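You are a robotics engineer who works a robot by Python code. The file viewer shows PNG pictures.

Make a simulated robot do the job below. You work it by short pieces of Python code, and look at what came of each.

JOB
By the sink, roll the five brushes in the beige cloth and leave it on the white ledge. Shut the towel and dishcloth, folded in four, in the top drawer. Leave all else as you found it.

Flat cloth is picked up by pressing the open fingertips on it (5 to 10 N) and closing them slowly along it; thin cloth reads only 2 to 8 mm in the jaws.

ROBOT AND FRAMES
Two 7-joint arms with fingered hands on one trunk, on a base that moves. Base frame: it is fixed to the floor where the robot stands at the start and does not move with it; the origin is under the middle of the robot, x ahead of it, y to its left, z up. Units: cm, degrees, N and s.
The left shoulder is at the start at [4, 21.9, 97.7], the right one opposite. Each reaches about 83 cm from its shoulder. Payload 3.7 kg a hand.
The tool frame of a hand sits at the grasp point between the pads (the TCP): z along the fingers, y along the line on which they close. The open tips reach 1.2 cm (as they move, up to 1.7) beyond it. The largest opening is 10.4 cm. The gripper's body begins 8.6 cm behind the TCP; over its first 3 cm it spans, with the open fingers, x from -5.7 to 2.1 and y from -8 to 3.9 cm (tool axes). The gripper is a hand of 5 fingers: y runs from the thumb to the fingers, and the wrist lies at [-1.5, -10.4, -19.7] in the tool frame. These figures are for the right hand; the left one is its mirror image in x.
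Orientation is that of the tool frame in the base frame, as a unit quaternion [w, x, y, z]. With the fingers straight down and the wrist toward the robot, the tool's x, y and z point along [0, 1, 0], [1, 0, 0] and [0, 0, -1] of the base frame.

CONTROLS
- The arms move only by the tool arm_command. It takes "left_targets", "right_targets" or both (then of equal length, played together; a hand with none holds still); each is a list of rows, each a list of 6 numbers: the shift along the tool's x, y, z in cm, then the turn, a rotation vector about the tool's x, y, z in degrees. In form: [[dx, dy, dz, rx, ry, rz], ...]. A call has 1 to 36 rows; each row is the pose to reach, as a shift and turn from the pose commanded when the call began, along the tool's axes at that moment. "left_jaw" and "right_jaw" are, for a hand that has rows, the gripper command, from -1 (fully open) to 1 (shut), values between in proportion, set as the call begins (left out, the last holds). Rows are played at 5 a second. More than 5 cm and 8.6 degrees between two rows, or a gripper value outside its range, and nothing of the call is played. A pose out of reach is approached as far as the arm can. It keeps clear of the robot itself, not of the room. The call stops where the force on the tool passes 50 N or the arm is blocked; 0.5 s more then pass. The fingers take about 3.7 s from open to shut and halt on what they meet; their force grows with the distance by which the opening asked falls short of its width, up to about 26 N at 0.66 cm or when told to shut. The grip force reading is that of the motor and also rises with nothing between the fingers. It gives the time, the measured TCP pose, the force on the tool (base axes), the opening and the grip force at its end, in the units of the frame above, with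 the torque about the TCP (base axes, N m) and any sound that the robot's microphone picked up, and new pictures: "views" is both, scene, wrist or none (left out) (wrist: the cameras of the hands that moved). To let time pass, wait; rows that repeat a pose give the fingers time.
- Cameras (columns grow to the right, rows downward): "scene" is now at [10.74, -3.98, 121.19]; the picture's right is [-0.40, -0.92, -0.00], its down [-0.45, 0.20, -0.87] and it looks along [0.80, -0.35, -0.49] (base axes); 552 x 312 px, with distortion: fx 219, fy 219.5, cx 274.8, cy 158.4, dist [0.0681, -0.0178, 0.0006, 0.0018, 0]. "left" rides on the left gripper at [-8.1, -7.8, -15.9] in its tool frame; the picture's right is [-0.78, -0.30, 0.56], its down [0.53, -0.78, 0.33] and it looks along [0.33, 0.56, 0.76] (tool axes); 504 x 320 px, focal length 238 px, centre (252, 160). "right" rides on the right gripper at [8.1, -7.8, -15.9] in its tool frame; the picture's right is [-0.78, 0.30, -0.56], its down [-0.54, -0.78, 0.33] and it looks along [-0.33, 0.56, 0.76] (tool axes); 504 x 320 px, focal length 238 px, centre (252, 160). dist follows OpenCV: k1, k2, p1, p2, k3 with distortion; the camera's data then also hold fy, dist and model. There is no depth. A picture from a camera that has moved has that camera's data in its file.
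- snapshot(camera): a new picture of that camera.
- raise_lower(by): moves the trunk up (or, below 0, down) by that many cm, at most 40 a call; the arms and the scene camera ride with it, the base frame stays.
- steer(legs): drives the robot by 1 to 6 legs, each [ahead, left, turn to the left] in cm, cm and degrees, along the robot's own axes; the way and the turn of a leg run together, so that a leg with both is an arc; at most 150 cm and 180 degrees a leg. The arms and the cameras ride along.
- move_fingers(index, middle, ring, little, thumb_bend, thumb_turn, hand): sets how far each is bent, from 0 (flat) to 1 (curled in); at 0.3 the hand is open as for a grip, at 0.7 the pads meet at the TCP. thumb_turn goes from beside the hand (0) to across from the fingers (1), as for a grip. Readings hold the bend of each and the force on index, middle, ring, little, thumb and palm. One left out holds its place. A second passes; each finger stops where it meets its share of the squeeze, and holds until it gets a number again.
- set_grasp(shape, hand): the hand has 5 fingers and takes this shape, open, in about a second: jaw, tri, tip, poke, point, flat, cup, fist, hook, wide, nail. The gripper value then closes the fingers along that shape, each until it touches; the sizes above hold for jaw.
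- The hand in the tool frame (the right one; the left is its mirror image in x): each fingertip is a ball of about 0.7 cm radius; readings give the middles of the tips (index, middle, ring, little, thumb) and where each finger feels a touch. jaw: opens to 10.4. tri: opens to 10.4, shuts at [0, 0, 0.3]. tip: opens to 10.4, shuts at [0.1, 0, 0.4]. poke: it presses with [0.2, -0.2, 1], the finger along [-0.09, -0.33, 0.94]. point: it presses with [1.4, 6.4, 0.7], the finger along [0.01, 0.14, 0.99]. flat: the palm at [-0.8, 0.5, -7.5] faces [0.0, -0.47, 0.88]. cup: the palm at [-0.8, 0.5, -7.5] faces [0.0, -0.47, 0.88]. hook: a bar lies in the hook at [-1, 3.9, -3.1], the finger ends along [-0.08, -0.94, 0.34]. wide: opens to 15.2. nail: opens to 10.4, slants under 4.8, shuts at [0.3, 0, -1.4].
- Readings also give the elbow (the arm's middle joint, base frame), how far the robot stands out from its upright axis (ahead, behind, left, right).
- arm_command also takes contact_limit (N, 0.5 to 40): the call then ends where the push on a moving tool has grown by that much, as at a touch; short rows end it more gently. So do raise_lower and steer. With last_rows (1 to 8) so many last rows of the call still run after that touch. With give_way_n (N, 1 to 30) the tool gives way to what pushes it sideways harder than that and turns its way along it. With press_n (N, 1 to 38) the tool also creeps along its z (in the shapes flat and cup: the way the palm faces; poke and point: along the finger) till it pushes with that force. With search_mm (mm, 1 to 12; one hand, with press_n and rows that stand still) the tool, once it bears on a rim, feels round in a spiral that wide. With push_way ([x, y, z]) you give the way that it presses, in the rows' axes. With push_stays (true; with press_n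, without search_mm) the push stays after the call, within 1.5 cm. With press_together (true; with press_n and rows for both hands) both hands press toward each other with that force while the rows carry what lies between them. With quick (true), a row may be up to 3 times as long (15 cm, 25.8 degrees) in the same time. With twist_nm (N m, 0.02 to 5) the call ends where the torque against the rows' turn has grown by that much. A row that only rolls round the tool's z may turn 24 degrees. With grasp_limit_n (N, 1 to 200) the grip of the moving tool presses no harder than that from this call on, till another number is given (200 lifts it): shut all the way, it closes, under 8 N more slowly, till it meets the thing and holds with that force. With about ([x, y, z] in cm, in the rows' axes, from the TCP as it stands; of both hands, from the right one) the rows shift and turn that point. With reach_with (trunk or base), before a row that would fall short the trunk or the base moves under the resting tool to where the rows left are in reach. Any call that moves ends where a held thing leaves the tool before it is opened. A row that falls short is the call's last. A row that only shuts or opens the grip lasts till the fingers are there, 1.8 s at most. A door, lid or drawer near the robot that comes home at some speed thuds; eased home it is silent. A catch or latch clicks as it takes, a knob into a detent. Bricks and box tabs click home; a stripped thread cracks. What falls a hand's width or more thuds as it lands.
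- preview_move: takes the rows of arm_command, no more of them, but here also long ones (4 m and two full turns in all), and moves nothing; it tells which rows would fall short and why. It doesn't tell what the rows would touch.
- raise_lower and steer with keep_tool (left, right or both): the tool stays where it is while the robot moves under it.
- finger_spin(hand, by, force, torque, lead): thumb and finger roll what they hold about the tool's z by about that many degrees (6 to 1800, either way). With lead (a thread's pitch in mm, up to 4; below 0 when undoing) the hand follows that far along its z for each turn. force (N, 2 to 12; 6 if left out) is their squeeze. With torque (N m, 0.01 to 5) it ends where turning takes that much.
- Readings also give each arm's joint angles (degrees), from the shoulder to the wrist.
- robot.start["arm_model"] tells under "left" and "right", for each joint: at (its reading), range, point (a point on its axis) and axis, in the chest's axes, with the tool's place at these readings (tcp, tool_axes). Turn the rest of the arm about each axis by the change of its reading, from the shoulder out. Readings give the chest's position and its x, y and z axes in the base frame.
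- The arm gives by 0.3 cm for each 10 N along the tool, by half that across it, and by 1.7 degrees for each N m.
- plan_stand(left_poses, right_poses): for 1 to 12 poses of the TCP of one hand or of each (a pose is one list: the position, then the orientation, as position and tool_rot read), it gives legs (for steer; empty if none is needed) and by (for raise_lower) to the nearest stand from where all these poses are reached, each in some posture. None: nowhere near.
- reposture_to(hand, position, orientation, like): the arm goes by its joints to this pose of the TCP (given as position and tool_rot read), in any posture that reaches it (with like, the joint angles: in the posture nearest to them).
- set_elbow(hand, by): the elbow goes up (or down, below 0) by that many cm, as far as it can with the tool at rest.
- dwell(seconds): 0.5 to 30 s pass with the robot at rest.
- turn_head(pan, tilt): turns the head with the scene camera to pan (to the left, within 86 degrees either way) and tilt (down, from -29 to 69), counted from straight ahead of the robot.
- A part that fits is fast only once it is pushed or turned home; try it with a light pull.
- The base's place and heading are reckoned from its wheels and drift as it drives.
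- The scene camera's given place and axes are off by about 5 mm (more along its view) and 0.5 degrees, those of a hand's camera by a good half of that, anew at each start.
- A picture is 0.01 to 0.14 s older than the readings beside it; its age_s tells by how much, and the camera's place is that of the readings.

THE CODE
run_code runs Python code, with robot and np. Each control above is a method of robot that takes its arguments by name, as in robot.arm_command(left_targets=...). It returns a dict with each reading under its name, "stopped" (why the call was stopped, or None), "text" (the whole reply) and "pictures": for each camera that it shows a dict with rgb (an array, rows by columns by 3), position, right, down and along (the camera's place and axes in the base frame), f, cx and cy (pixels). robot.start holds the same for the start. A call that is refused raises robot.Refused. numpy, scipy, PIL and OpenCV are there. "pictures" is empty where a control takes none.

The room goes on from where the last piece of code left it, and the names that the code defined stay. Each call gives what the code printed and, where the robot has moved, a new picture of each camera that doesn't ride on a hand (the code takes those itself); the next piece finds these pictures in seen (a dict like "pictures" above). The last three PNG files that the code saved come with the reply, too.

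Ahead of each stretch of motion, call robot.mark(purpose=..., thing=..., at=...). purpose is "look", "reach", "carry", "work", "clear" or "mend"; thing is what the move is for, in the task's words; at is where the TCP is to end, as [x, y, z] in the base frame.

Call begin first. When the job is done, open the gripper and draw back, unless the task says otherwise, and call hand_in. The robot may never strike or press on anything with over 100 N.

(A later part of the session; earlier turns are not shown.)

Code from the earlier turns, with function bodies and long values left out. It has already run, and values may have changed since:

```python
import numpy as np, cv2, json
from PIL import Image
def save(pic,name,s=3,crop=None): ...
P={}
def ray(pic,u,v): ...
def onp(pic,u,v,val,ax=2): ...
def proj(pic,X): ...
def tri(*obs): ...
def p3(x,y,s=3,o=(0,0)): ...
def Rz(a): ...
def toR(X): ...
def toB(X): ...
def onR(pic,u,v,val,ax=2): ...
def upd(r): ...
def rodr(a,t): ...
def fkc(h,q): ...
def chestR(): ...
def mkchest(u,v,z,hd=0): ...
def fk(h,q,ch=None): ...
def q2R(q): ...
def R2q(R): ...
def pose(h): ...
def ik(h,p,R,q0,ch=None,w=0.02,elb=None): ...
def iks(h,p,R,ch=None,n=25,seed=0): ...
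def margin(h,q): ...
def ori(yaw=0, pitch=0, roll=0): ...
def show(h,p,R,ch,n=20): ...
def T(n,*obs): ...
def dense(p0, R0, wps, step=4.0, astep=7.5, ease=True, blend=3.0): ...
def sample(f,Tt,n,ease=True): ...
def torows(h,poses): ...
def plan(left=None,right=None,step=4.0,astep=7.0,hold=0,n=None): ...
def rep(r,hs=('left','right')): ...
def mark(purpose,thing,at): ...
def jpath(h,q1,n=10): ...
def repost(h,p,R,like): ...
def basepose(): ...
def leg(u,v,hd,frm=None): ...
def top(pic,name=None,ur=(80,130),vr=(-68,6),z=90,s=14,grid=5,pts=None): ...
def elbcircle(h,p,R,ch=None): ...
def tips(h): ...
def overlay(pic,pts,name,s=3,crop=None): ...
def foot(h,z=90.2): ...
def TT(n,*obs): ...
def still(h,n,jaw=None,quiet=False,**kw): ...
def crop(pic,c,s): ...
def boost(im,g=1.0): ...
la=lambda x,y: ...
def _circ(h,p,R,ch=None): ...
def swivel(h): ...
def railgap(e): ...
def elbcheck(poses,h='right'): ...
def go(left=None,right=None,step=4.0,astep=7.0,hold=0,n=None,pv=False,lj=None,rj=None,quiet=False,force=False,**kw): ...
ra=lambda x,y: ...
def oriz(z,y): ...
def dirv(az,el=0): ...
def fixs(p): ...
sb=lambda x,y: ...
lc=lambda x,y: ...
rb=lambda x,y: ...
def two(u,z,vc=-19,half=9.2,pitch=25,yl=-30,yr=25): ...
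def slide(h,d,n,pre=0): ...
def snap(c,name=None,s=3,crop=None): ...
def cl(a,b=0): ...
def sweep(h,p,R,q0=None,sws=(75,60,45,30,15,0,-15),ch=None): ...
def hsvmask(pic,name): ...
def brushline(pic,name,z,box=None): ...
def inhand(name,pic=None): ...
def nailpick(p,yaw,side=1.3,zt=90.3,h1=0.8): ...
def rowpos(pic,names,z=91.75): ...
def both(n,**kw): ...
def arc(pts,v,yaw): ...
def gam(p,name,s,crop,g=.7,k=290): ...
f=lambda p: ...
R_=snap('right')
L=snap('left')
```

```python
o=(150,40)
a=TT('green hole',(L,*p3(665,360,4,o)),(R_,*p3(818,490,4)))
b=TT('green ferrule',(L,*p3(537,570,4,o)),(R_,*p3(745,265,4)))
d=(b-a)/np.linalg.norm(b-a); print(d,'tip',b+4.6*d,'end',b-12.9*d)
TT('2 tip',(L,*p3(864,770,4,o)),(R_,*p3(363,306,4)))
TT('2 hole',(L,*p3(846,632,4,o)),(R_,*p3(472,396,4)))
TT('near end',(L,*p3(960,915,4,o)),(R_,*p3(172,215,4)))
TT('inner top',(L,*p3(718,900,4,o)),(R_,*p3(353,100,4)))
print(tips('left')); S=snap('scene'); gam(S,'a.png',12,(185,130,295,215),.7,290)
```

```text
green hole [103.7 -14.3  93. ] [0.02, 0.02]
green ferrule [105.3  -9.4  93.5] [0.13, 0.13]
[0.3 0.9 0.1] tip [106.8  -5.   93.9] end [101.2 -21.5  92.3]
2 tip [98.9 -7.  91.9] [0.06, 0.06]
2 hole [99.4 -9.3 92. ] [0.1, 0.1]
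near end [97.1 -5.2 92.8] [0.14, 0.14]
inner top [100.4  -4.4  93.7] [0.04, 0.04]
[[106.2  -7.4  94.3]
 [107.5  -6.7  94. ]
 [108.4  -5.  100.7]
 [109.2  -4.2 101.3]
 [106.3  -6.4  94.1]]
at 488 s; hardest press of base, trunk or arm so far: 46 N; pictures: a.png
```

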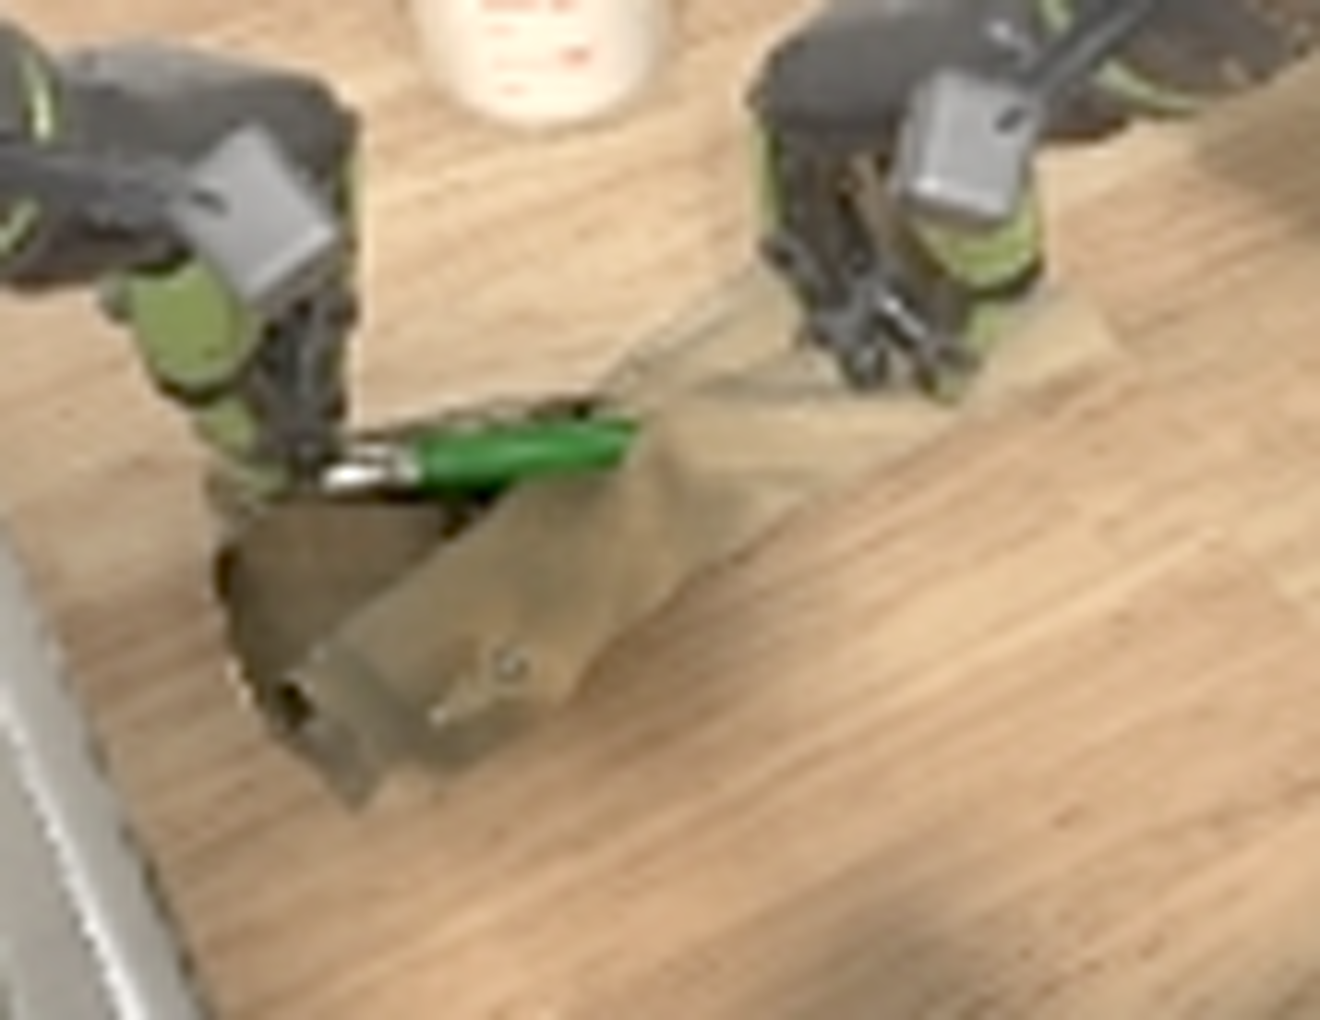

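```python
r=go(left=[([107.6,-6.6,95.2],ori(-51,0))],lj=0.4,n=5,quiet=True)
r=go(left=[([108,-6,98.5],ori(-45,0)),([104.5,-4,100],ori(-30,0))],step=2)
R_=snap('right'); L=snap('left'); P['r81'],P['l81']=R_,L
gam(R_,'a.png',4,(0,0,360,300),.8,280); gam(L,'b.png',4,(150,0,500,280),.8,280)
```

```text
t 491.4 stopped: None
  left [104.5  -3.9 100.1] z [0.01, 0.0, -1.0] yaw -30 F [-1.3  0.6 -0.5] w 2.98 gf 0.0 ff [0.1, 0.0, 0.0, 0.0, 0.1, 0.0] elb [ 84.8  29.9 116.9] q [ 81.   8. -80.  81.  54. -69.  45.]
at 492 s; hardest press of base, trunk or arm so far: 46 N; pictures: scene, a.png, b.png
```

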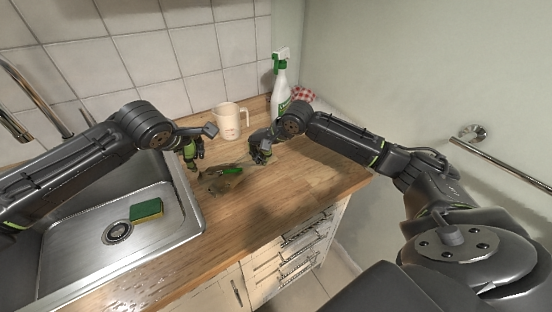

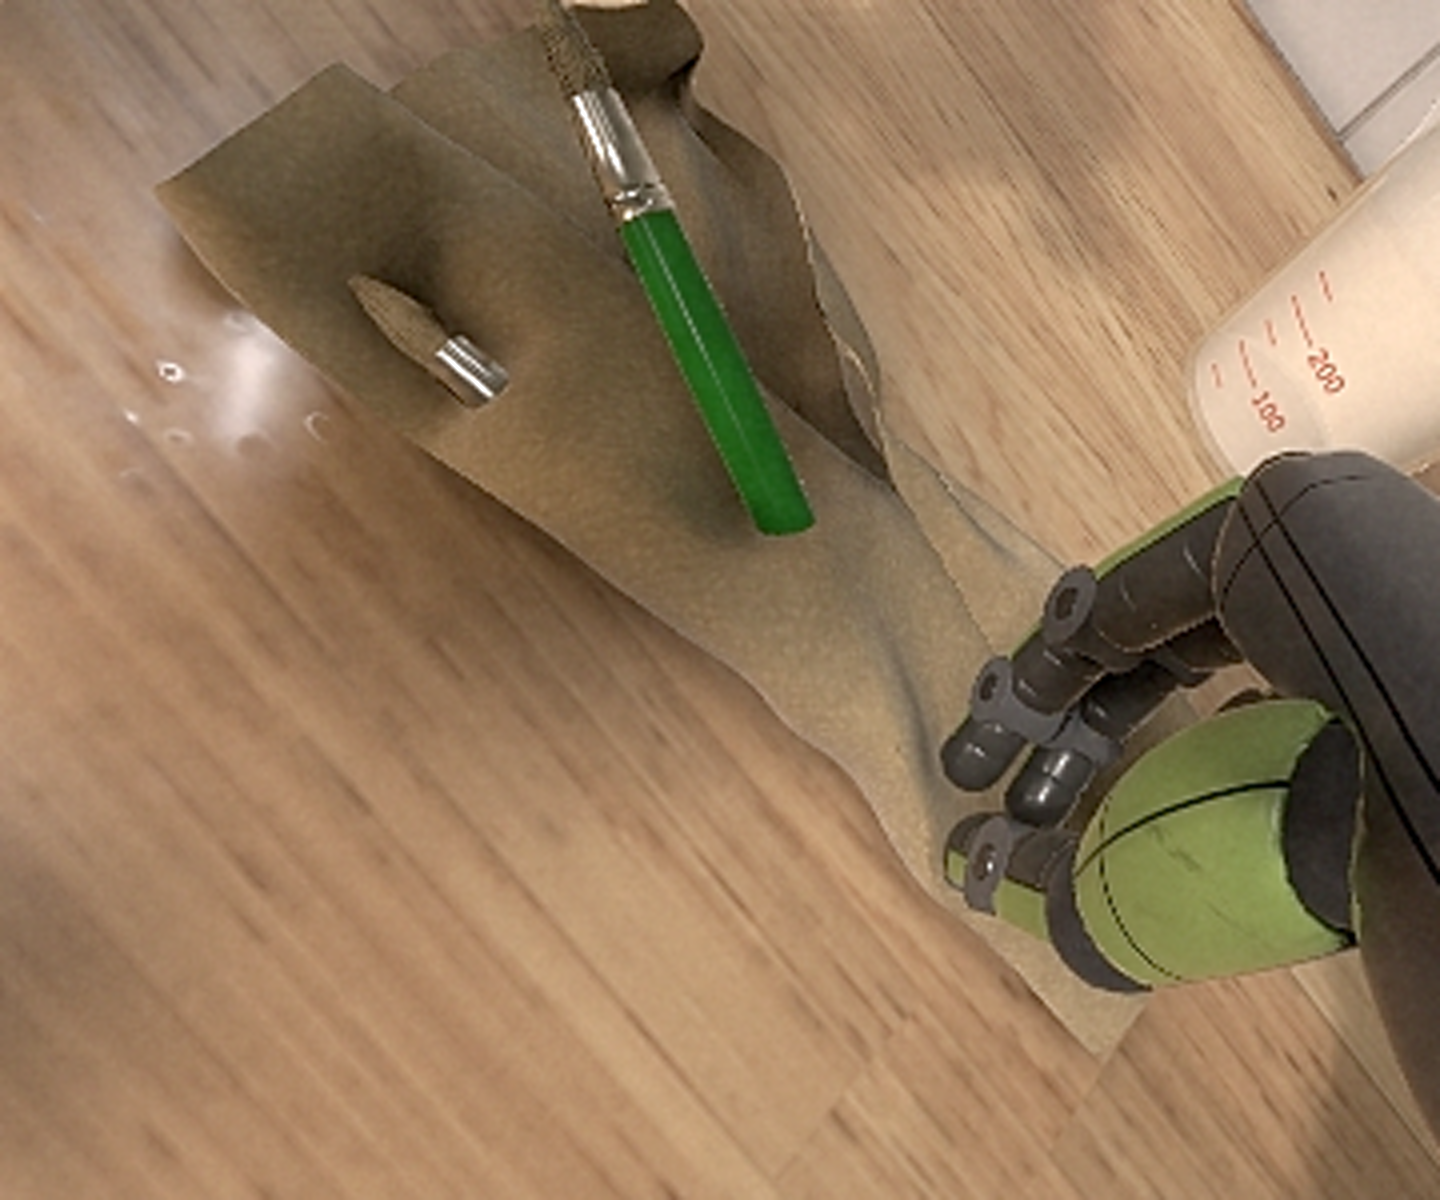

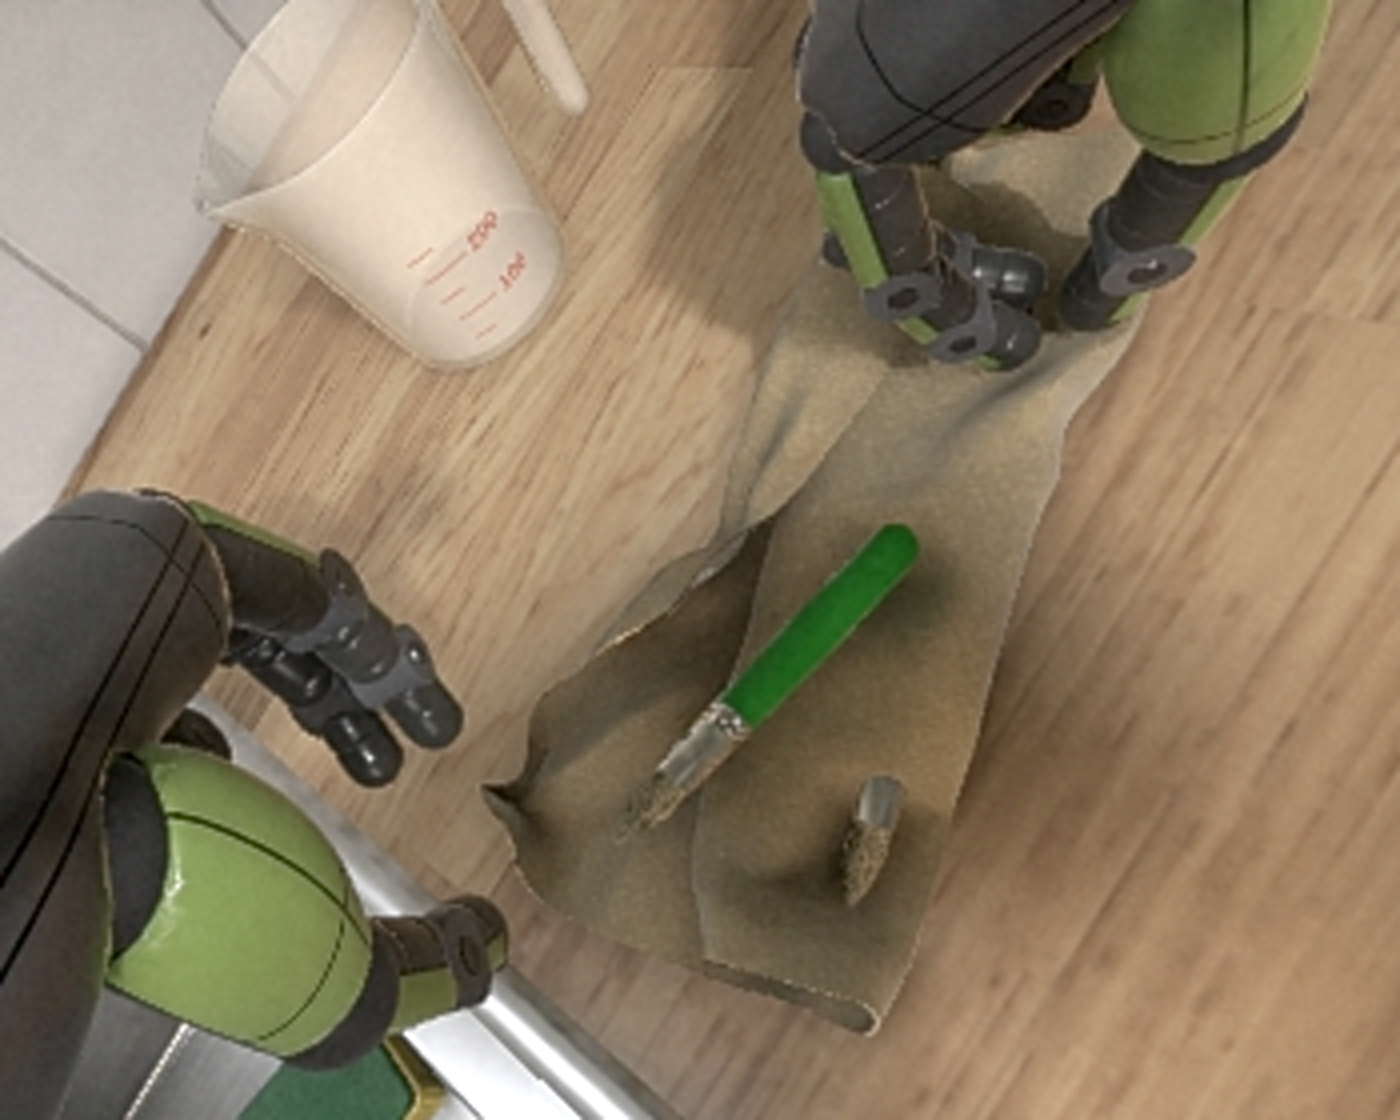

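```python
o=(150,0)
a=TT('green hole',(L,*p3(900,543,4,o)),(R_,*p3(785,525,4)))
b=TT('green ferrule',(L,*p3(737,712,4,o)),(R_,*p3(645,218,4)))
d=(b-a)/np.linalg.norm(b-a); print(d,'tip',b+4.6*d,'end',b-12.9*d)
t2=TT('2 tip',(L,*p3(850,903,4,o)),(R_,*p3(350,278,4)))
h2=TT('2 hole',(L,*p3(882,785,4,o)),(R_,*p3(492,393,4)))
TT('near end',(L,*p3(878,1025,4,o)),(R_,*p3(155,190,4)))
TT('inner top',(L,*p3(706,965,4,o)),(R_,*p3(338,62,4)))
S=snap('scene'); P['s81']=S
a_=top(L,None,(90,112),(-32,0),92.3,24); b_=top(R_,None,(90,112),(-32,0),92.3,24);c=top(S,None,(90,112),(-32,0),92.3,24)
Image.fromarray(np.vstack([np.hstack([a_,b_]),np.hstack([c,c*0])])).save('a.png')
```

```text
green hole [101.7 -14.8  93.3] [0.07, 0.07]
green ferrule [102.1  -9.3  95.2] [0.07, 0.07]
[0.1 0.9 0.3] tip [102.4  -4.9  96.7] end [101.3 -21.4  91. ]
2 tip [98.8 -6.9 91.9] [0.05, 0.05]
2 hole [99.5 -9.7 91.7] [0.04, 0.04]
near end [97.  -5.  92.4] [0.07, 0.07]
inner top [100.4  -4.1  93.4] [0.03, 0.03]
at 493 s; hardest press of base, trunk or arm so far: 46 N; pictures: a.png
```

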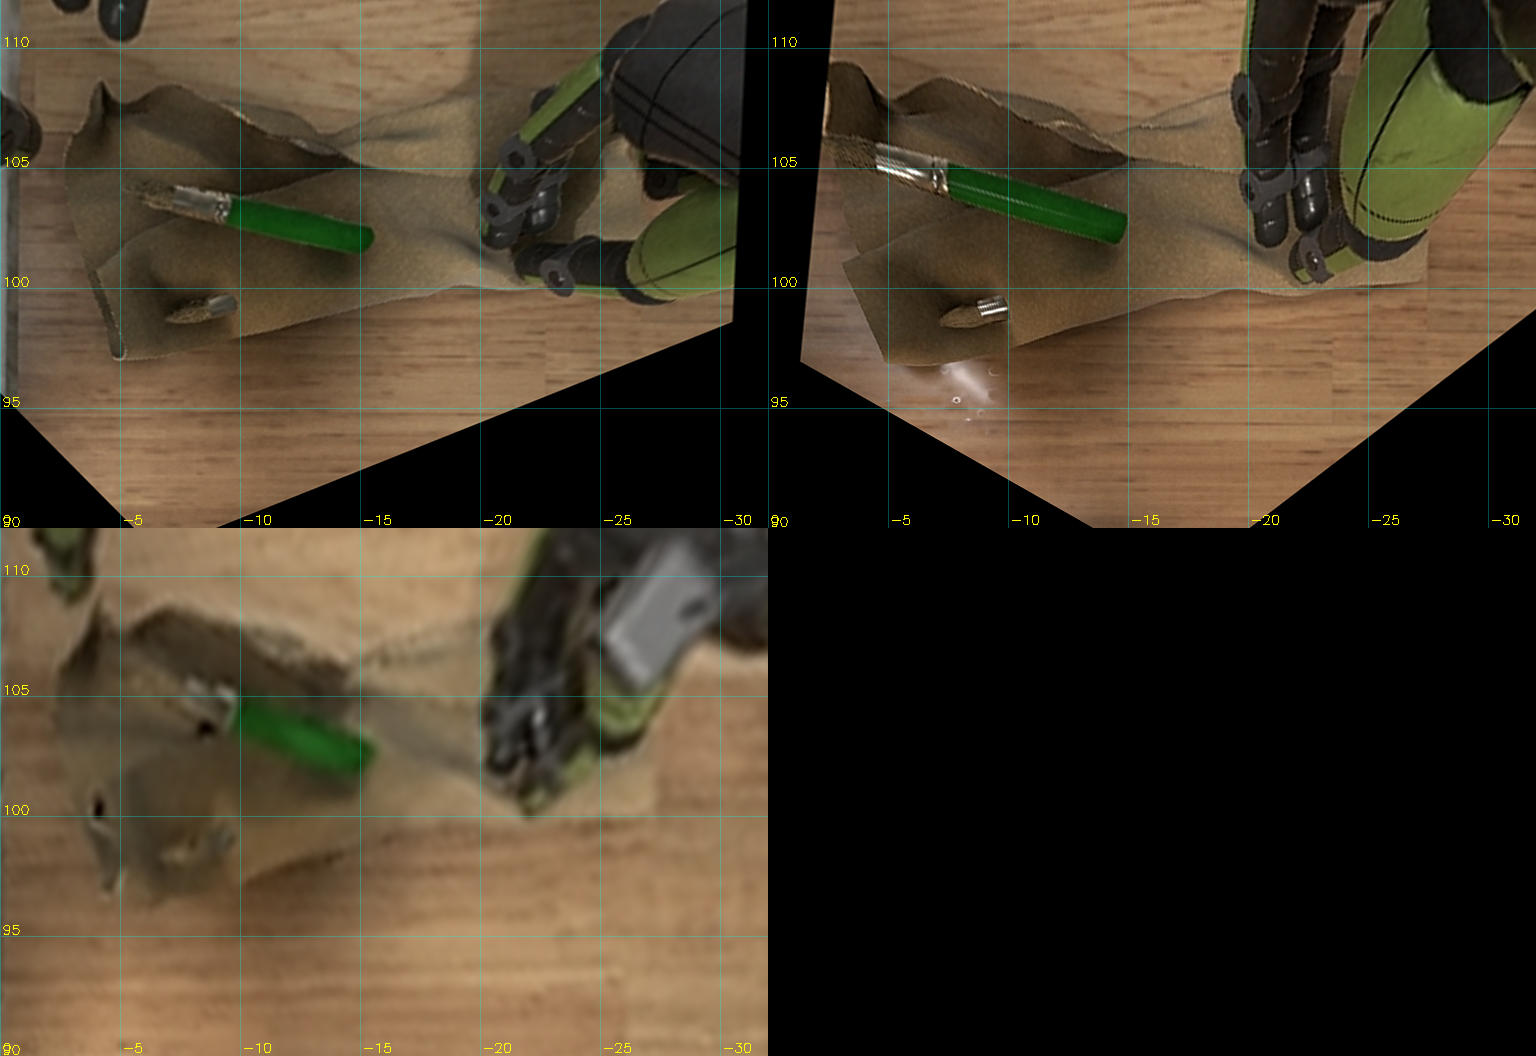

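```python
mark('mend','beige cloth',[95,-27,93.6])
r=go(right=[([95,-27,93.65],ori(8,0))],left=[([97,-7,101],ori(-28,5))],step=1.0,astep=3)
R_=snap('right'); L=snap('left'); S=snap('scene'); P['r82'],P['l82'],P['s82']=R_,L,S
def tops(ur,vr,z,s=24,name='a.png',pts=None):
    a_=top(L,None,ur,vr,z,s,pts=pts); b_=top(R_,None,ur,vr,z,s,pts=pts);c=top(S,None,ur,vr,z,s,pts=pts)
    Image.fromarray(np.clip((np.vstack([np.hstack([a_,b_]),np.hstack([c,c*0])])/255.)**.8*275,0,255).astype('u1')).save(name)
tops((85,107),(-37,-5),92.3); gam(R_,'b.png',3,(0,0,504,320),.8,280); gam(L,'c.png',3,(0,0,504,320),.8,280)
```

```text
t 495.6 stopped: None
  left [ 97.   -7.1 101. ] z [0.07, -0.04, -1.0] yaw -28 F [-1.1  0.3 -0.7] w 2.98 gf 0.1 ff [0.0, 0.1, 0.0, 0.0, 0.0, 0.0] elb [ 84.9  29.3 116.8] q [ 81.   6. -83.  98.  45. -77.  64.]
  right [ 95.  -26.9  93.4] z [-0.0, -0.0, -1.0] yaw 8 F [-0.2 -0.  -0.1] w 0.68 gf 0.1 ff [0.1, 0.0, 0.0, 0.0, 0.0, 0.0] elb [ 60.1 -45.7 111.8] q [ 26.  70. -32. 118.  53. -62.  32.]
at 496 s; hardest press of base, trunk or arm so far: 46 N; pictures: scene, a.png, b.png, c.png
```

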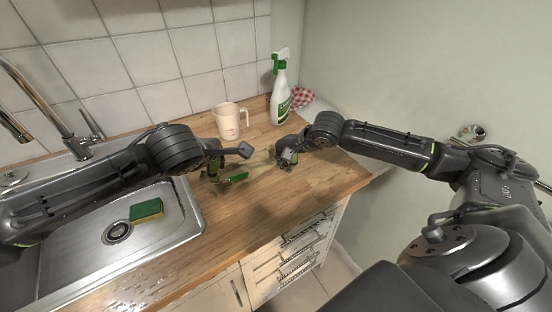

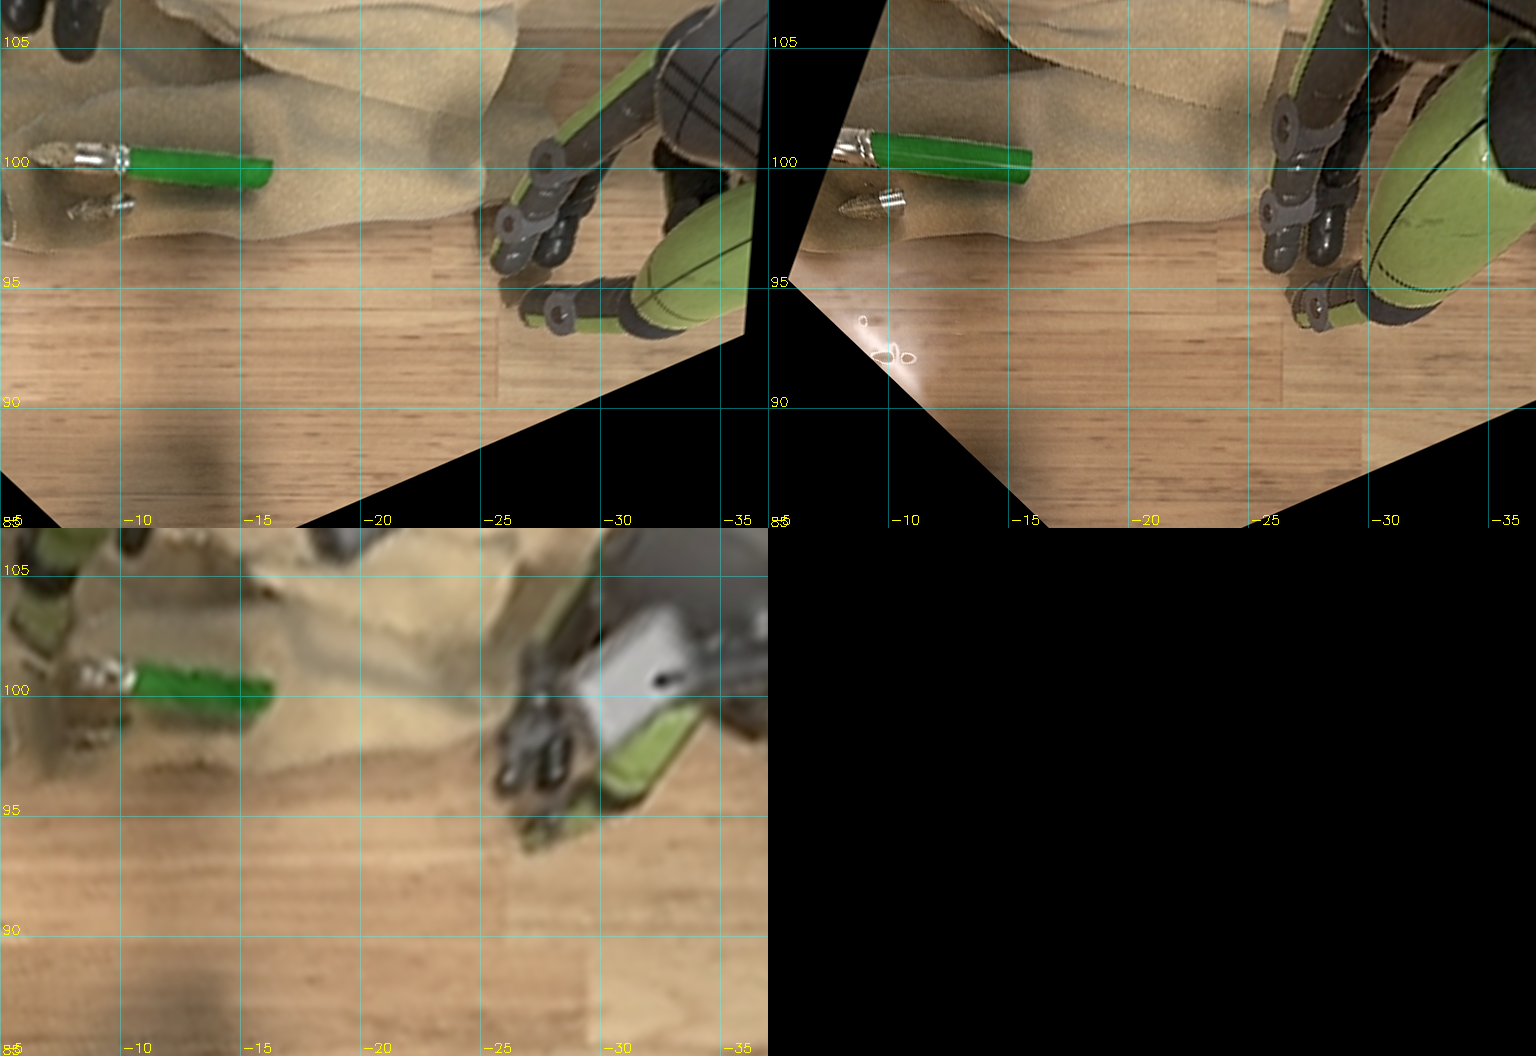

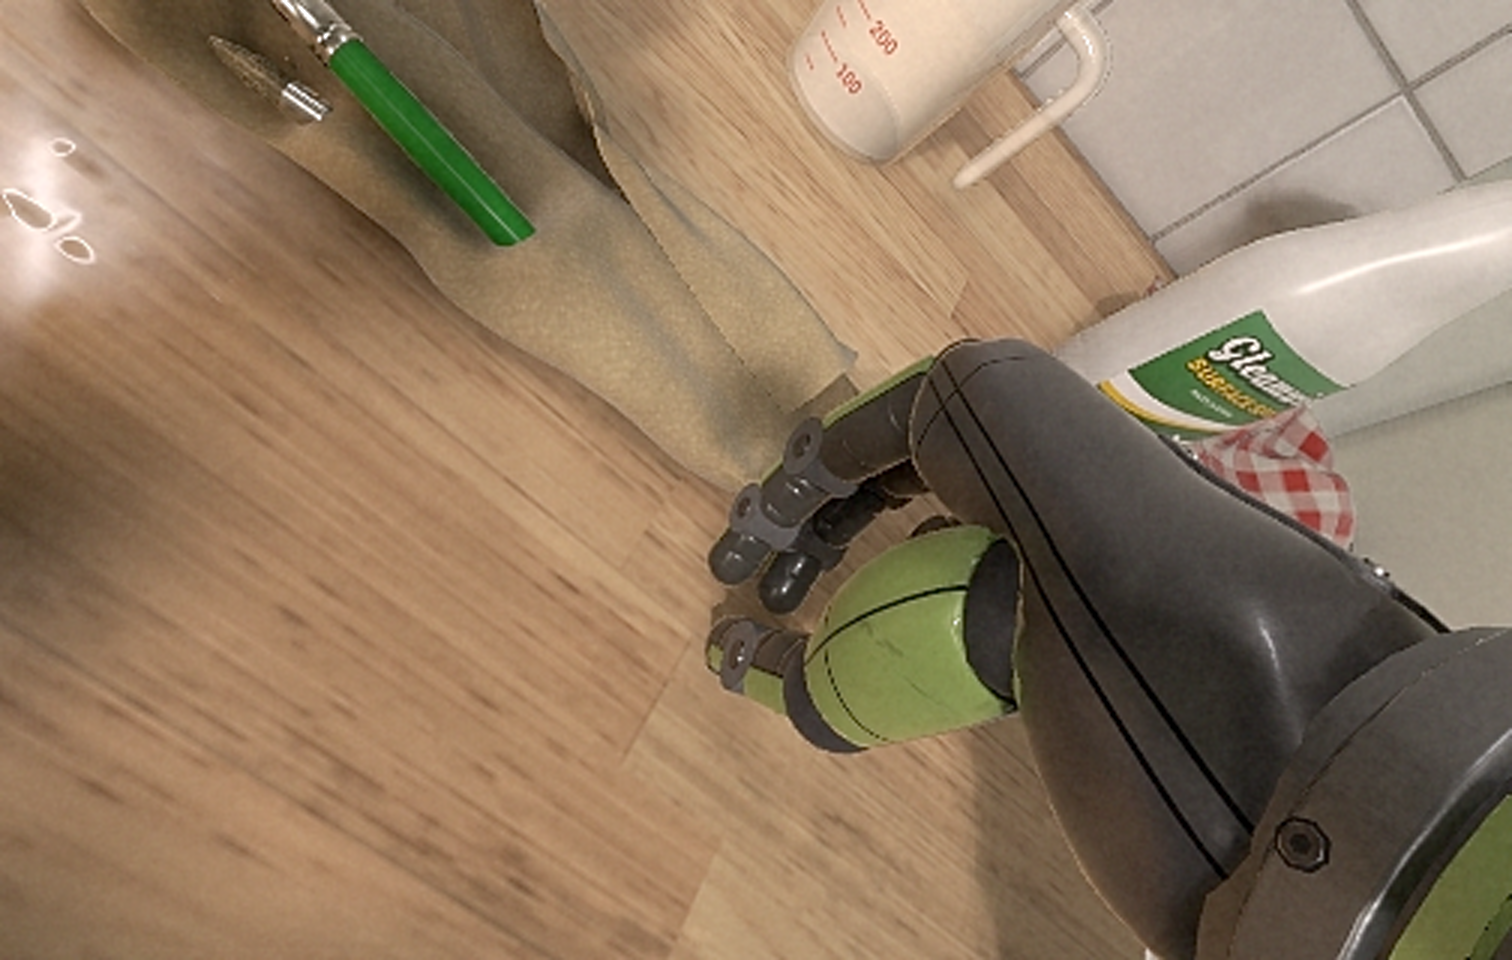

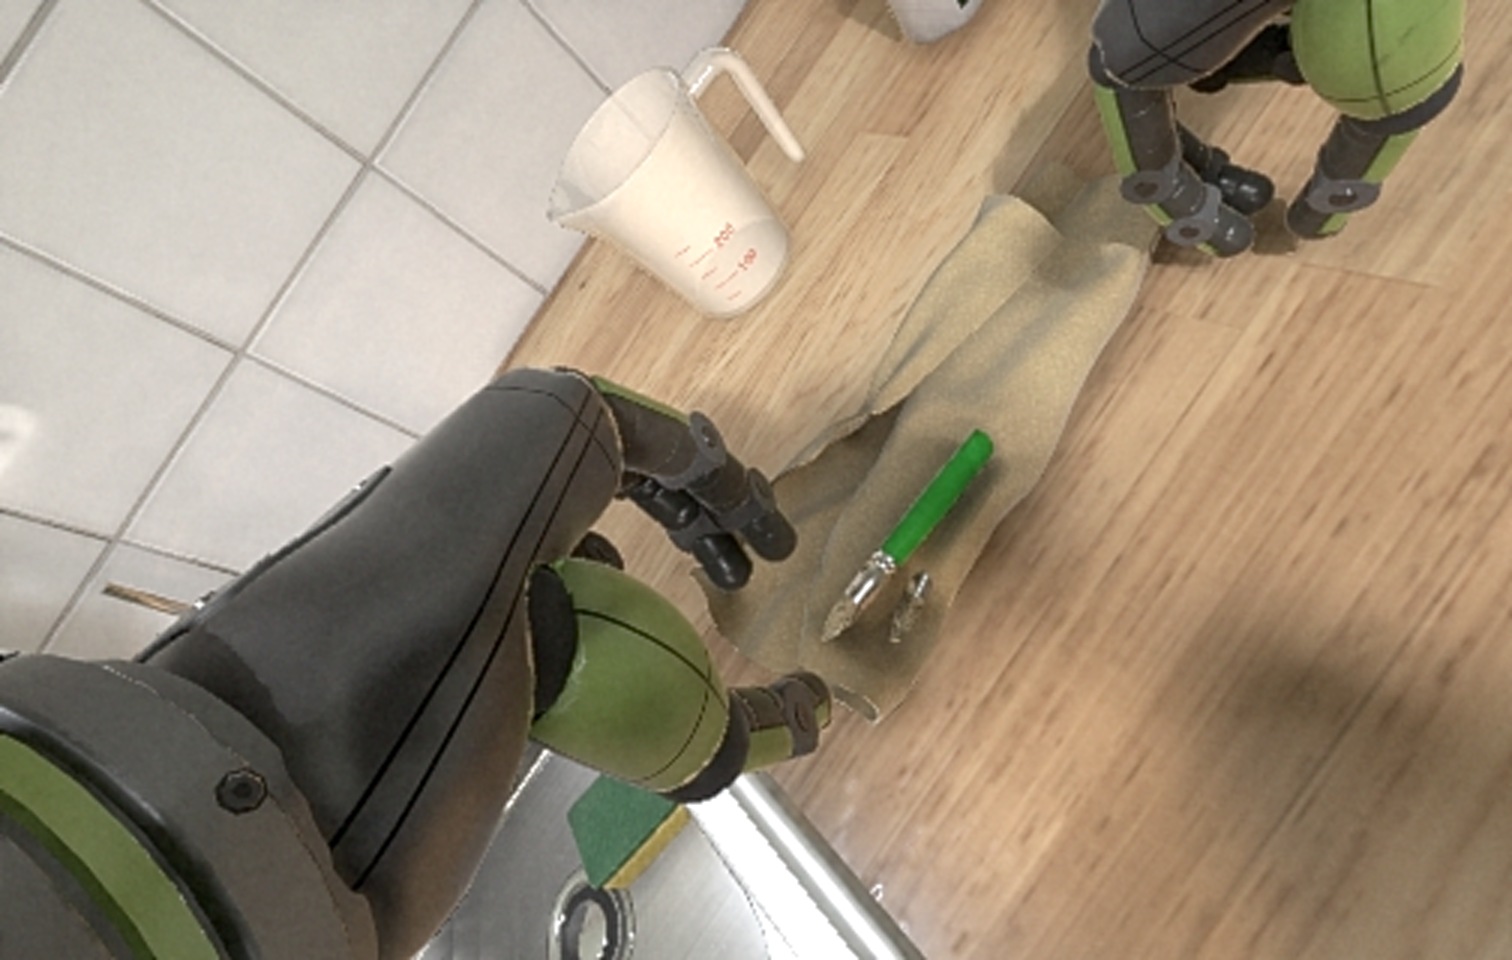

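```python
a=TT('green hole',(L,*p3(981,440,3)),(R_,*p3(517,235,3)))
b=TT('green ferrule',(L,*p3(893,553,3)),(R_,*p3(346,54,3)))
d=(b-a)/np.linalg.norm(b-a); print(d,'tip',b+4.6*d,'end',b-12.9*d)
t2=TT('2 tip',(L,*p3(893,641,3)),(R_,*p3(210,38,3)))
h2=TT('2 hole',(L,*p3(922,577,3)),(R_,*p3(322,112,3)))
TT('fold end',(L,*p3(992,196,3)),(R_,*p3(857,354,3)))
gam(L,'a.png',10,(300,40,410,140),.8,280); gam(R_,'b.png',10,(190,70,310,180),.8,280); gam(S,'c.png',12,(195,135,305,205),.7,290)
```

```text
green hole [ 99.6 -15.9  92.9] [0.06, 0.06]
green ferrule [ 99.3 -10.5  93.9] [0.08, 0.08]
[-0.   1.   0.2] tip [99.1 -6.  94.7] end [ 99.9 -23.2  91.6]
2 tip [98.3 -7.8 92.1] [0.07, 0.07]
2 hole [ 98.8 -10.5  92.1] [0.1, 0.1]
fold end [106.5 -26.4  92.5] [0.19, 0.19]
at 496 s; hardest press of base, trunk or arm so far: 46 N; pictures: a.png, b.png, c.png
```

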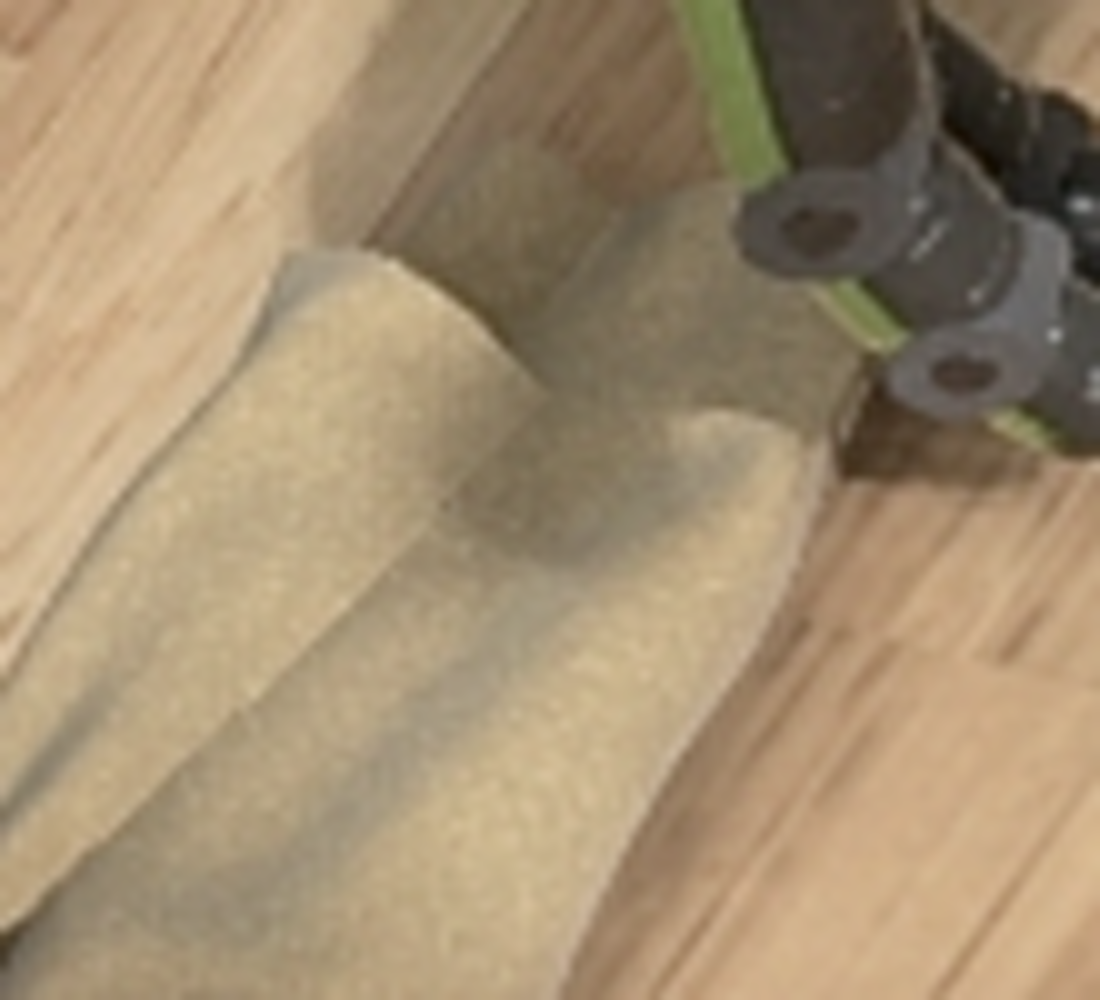

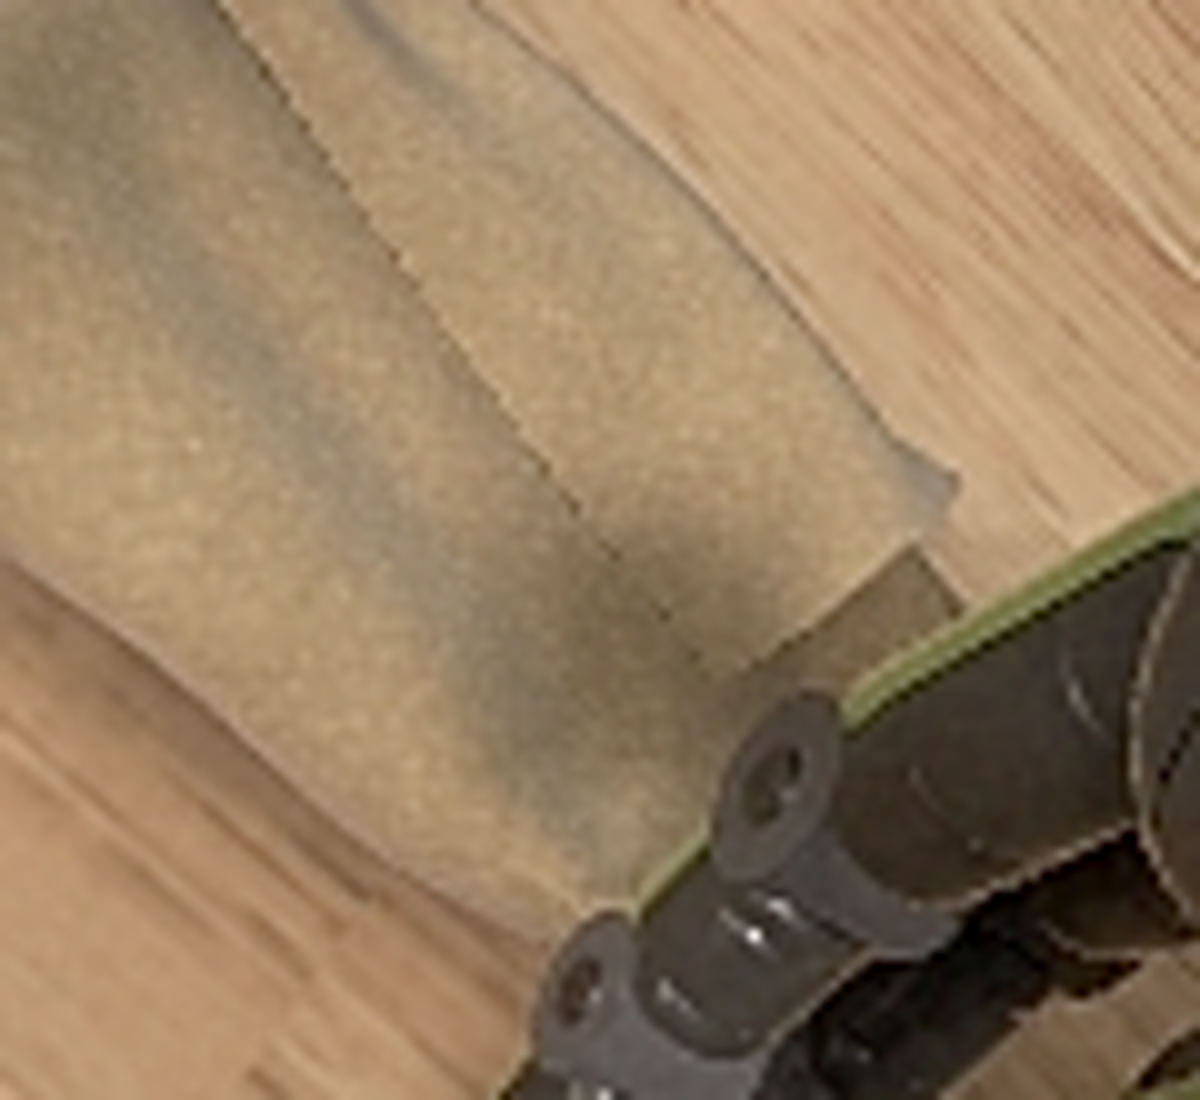

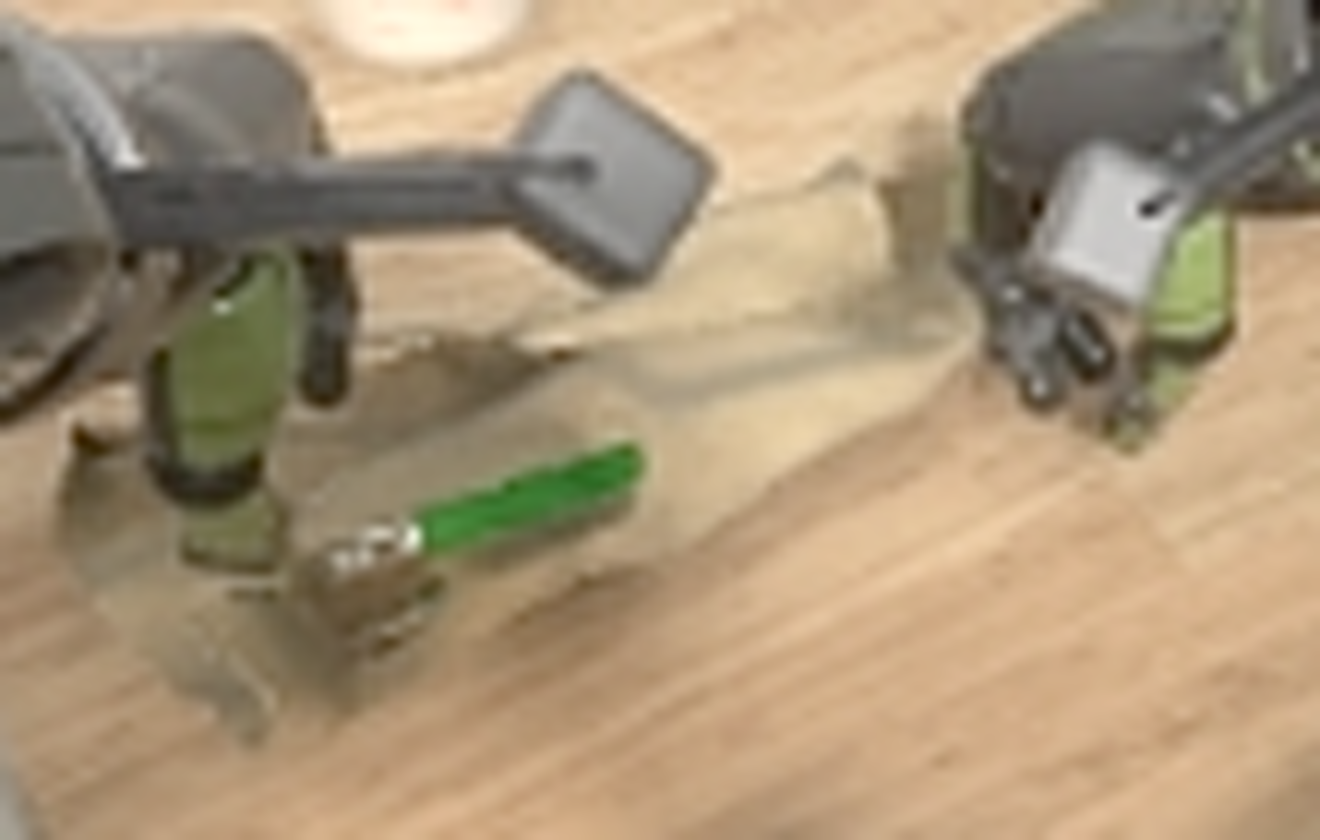

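```python
mark('mend','green brush',[99.35,-11.2,94.0])
r=go(right=[([96.5,-27.5,96],ori(22,0)),([101,-27.1,95.5],ori(45,0))],left=[([98.5,-9,99],ori(-12,2)),([99.35,-11.2,97],ori(-2,0))],lj=0.5,step=2.5,astep=6)
r=go(right=[([101,-27.1,92.55],ori(45,0))],left=[([99.35,-11.2,94.05],ori(-1,0))],step=1.2,contact_limit=4)
R_=snap('right'); L=snap('left')
gam(R_,'b.png',3,(0,0,504,320),.8,280); gam(L,'a.png',5,(150,60,440,320),.8,280)
```

```text
t 497.7 stopped: None
  left [ 99.4 -11.2  97.1] z [0.0, -0.0, -1.0] yaw -2 F [-1.5  0.4 -0.4] w 2.36 gf 0.0 ff [0.0, 0.0, 0.0, 0.0, 0.0, 0.1] elb [ 83.9  20.  116.7] q [ 81. -10. -88.  75.  43. -86.  84.]
  right [101.  -27.2  95.6] z [0.0, 0.0, -1.0] yaw 45 F [-0.   0.1  0. ] w 0.68 gf 0.0 ff [0.1, 0.1, 0.1, 0.1, 0.1, 0.0] elb [ 66.4 -42.7 110. ] q [ 42.  59. -34.  92.  84. -69. -28.]
t 499.5 stopped: None
  left [ 99.4 -11.2  94.1] z [0.0, 0.0, -1.0] yaw -1 F [-1.   0.2 -0.6] w 2.36 gf 0.0 ff [0.0, 0.0, 0.1, 0.0, 0.0, 0.0] elb [ 83.5  19.6 115. ] q [ 78. -11. -90.  73.  41. -85.  85.]
  right [101.1 -27.1  92.5] z [0.01, -0.0, -1.0] yaw 45 F [-0.4 -0.2  0.9] w 0.68 gf 0.0 ff [0.0, 0.0, 0.1, 0.0, 0.0, 0.1] elb [ 66.1 -42.4 108.9] q [ 39.  58. -34.  90.  83. -66. -30.]
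at 500 s; hardest press of base, trunk or arm so far: 46 N; pictures: scene, b.png, a.png
```

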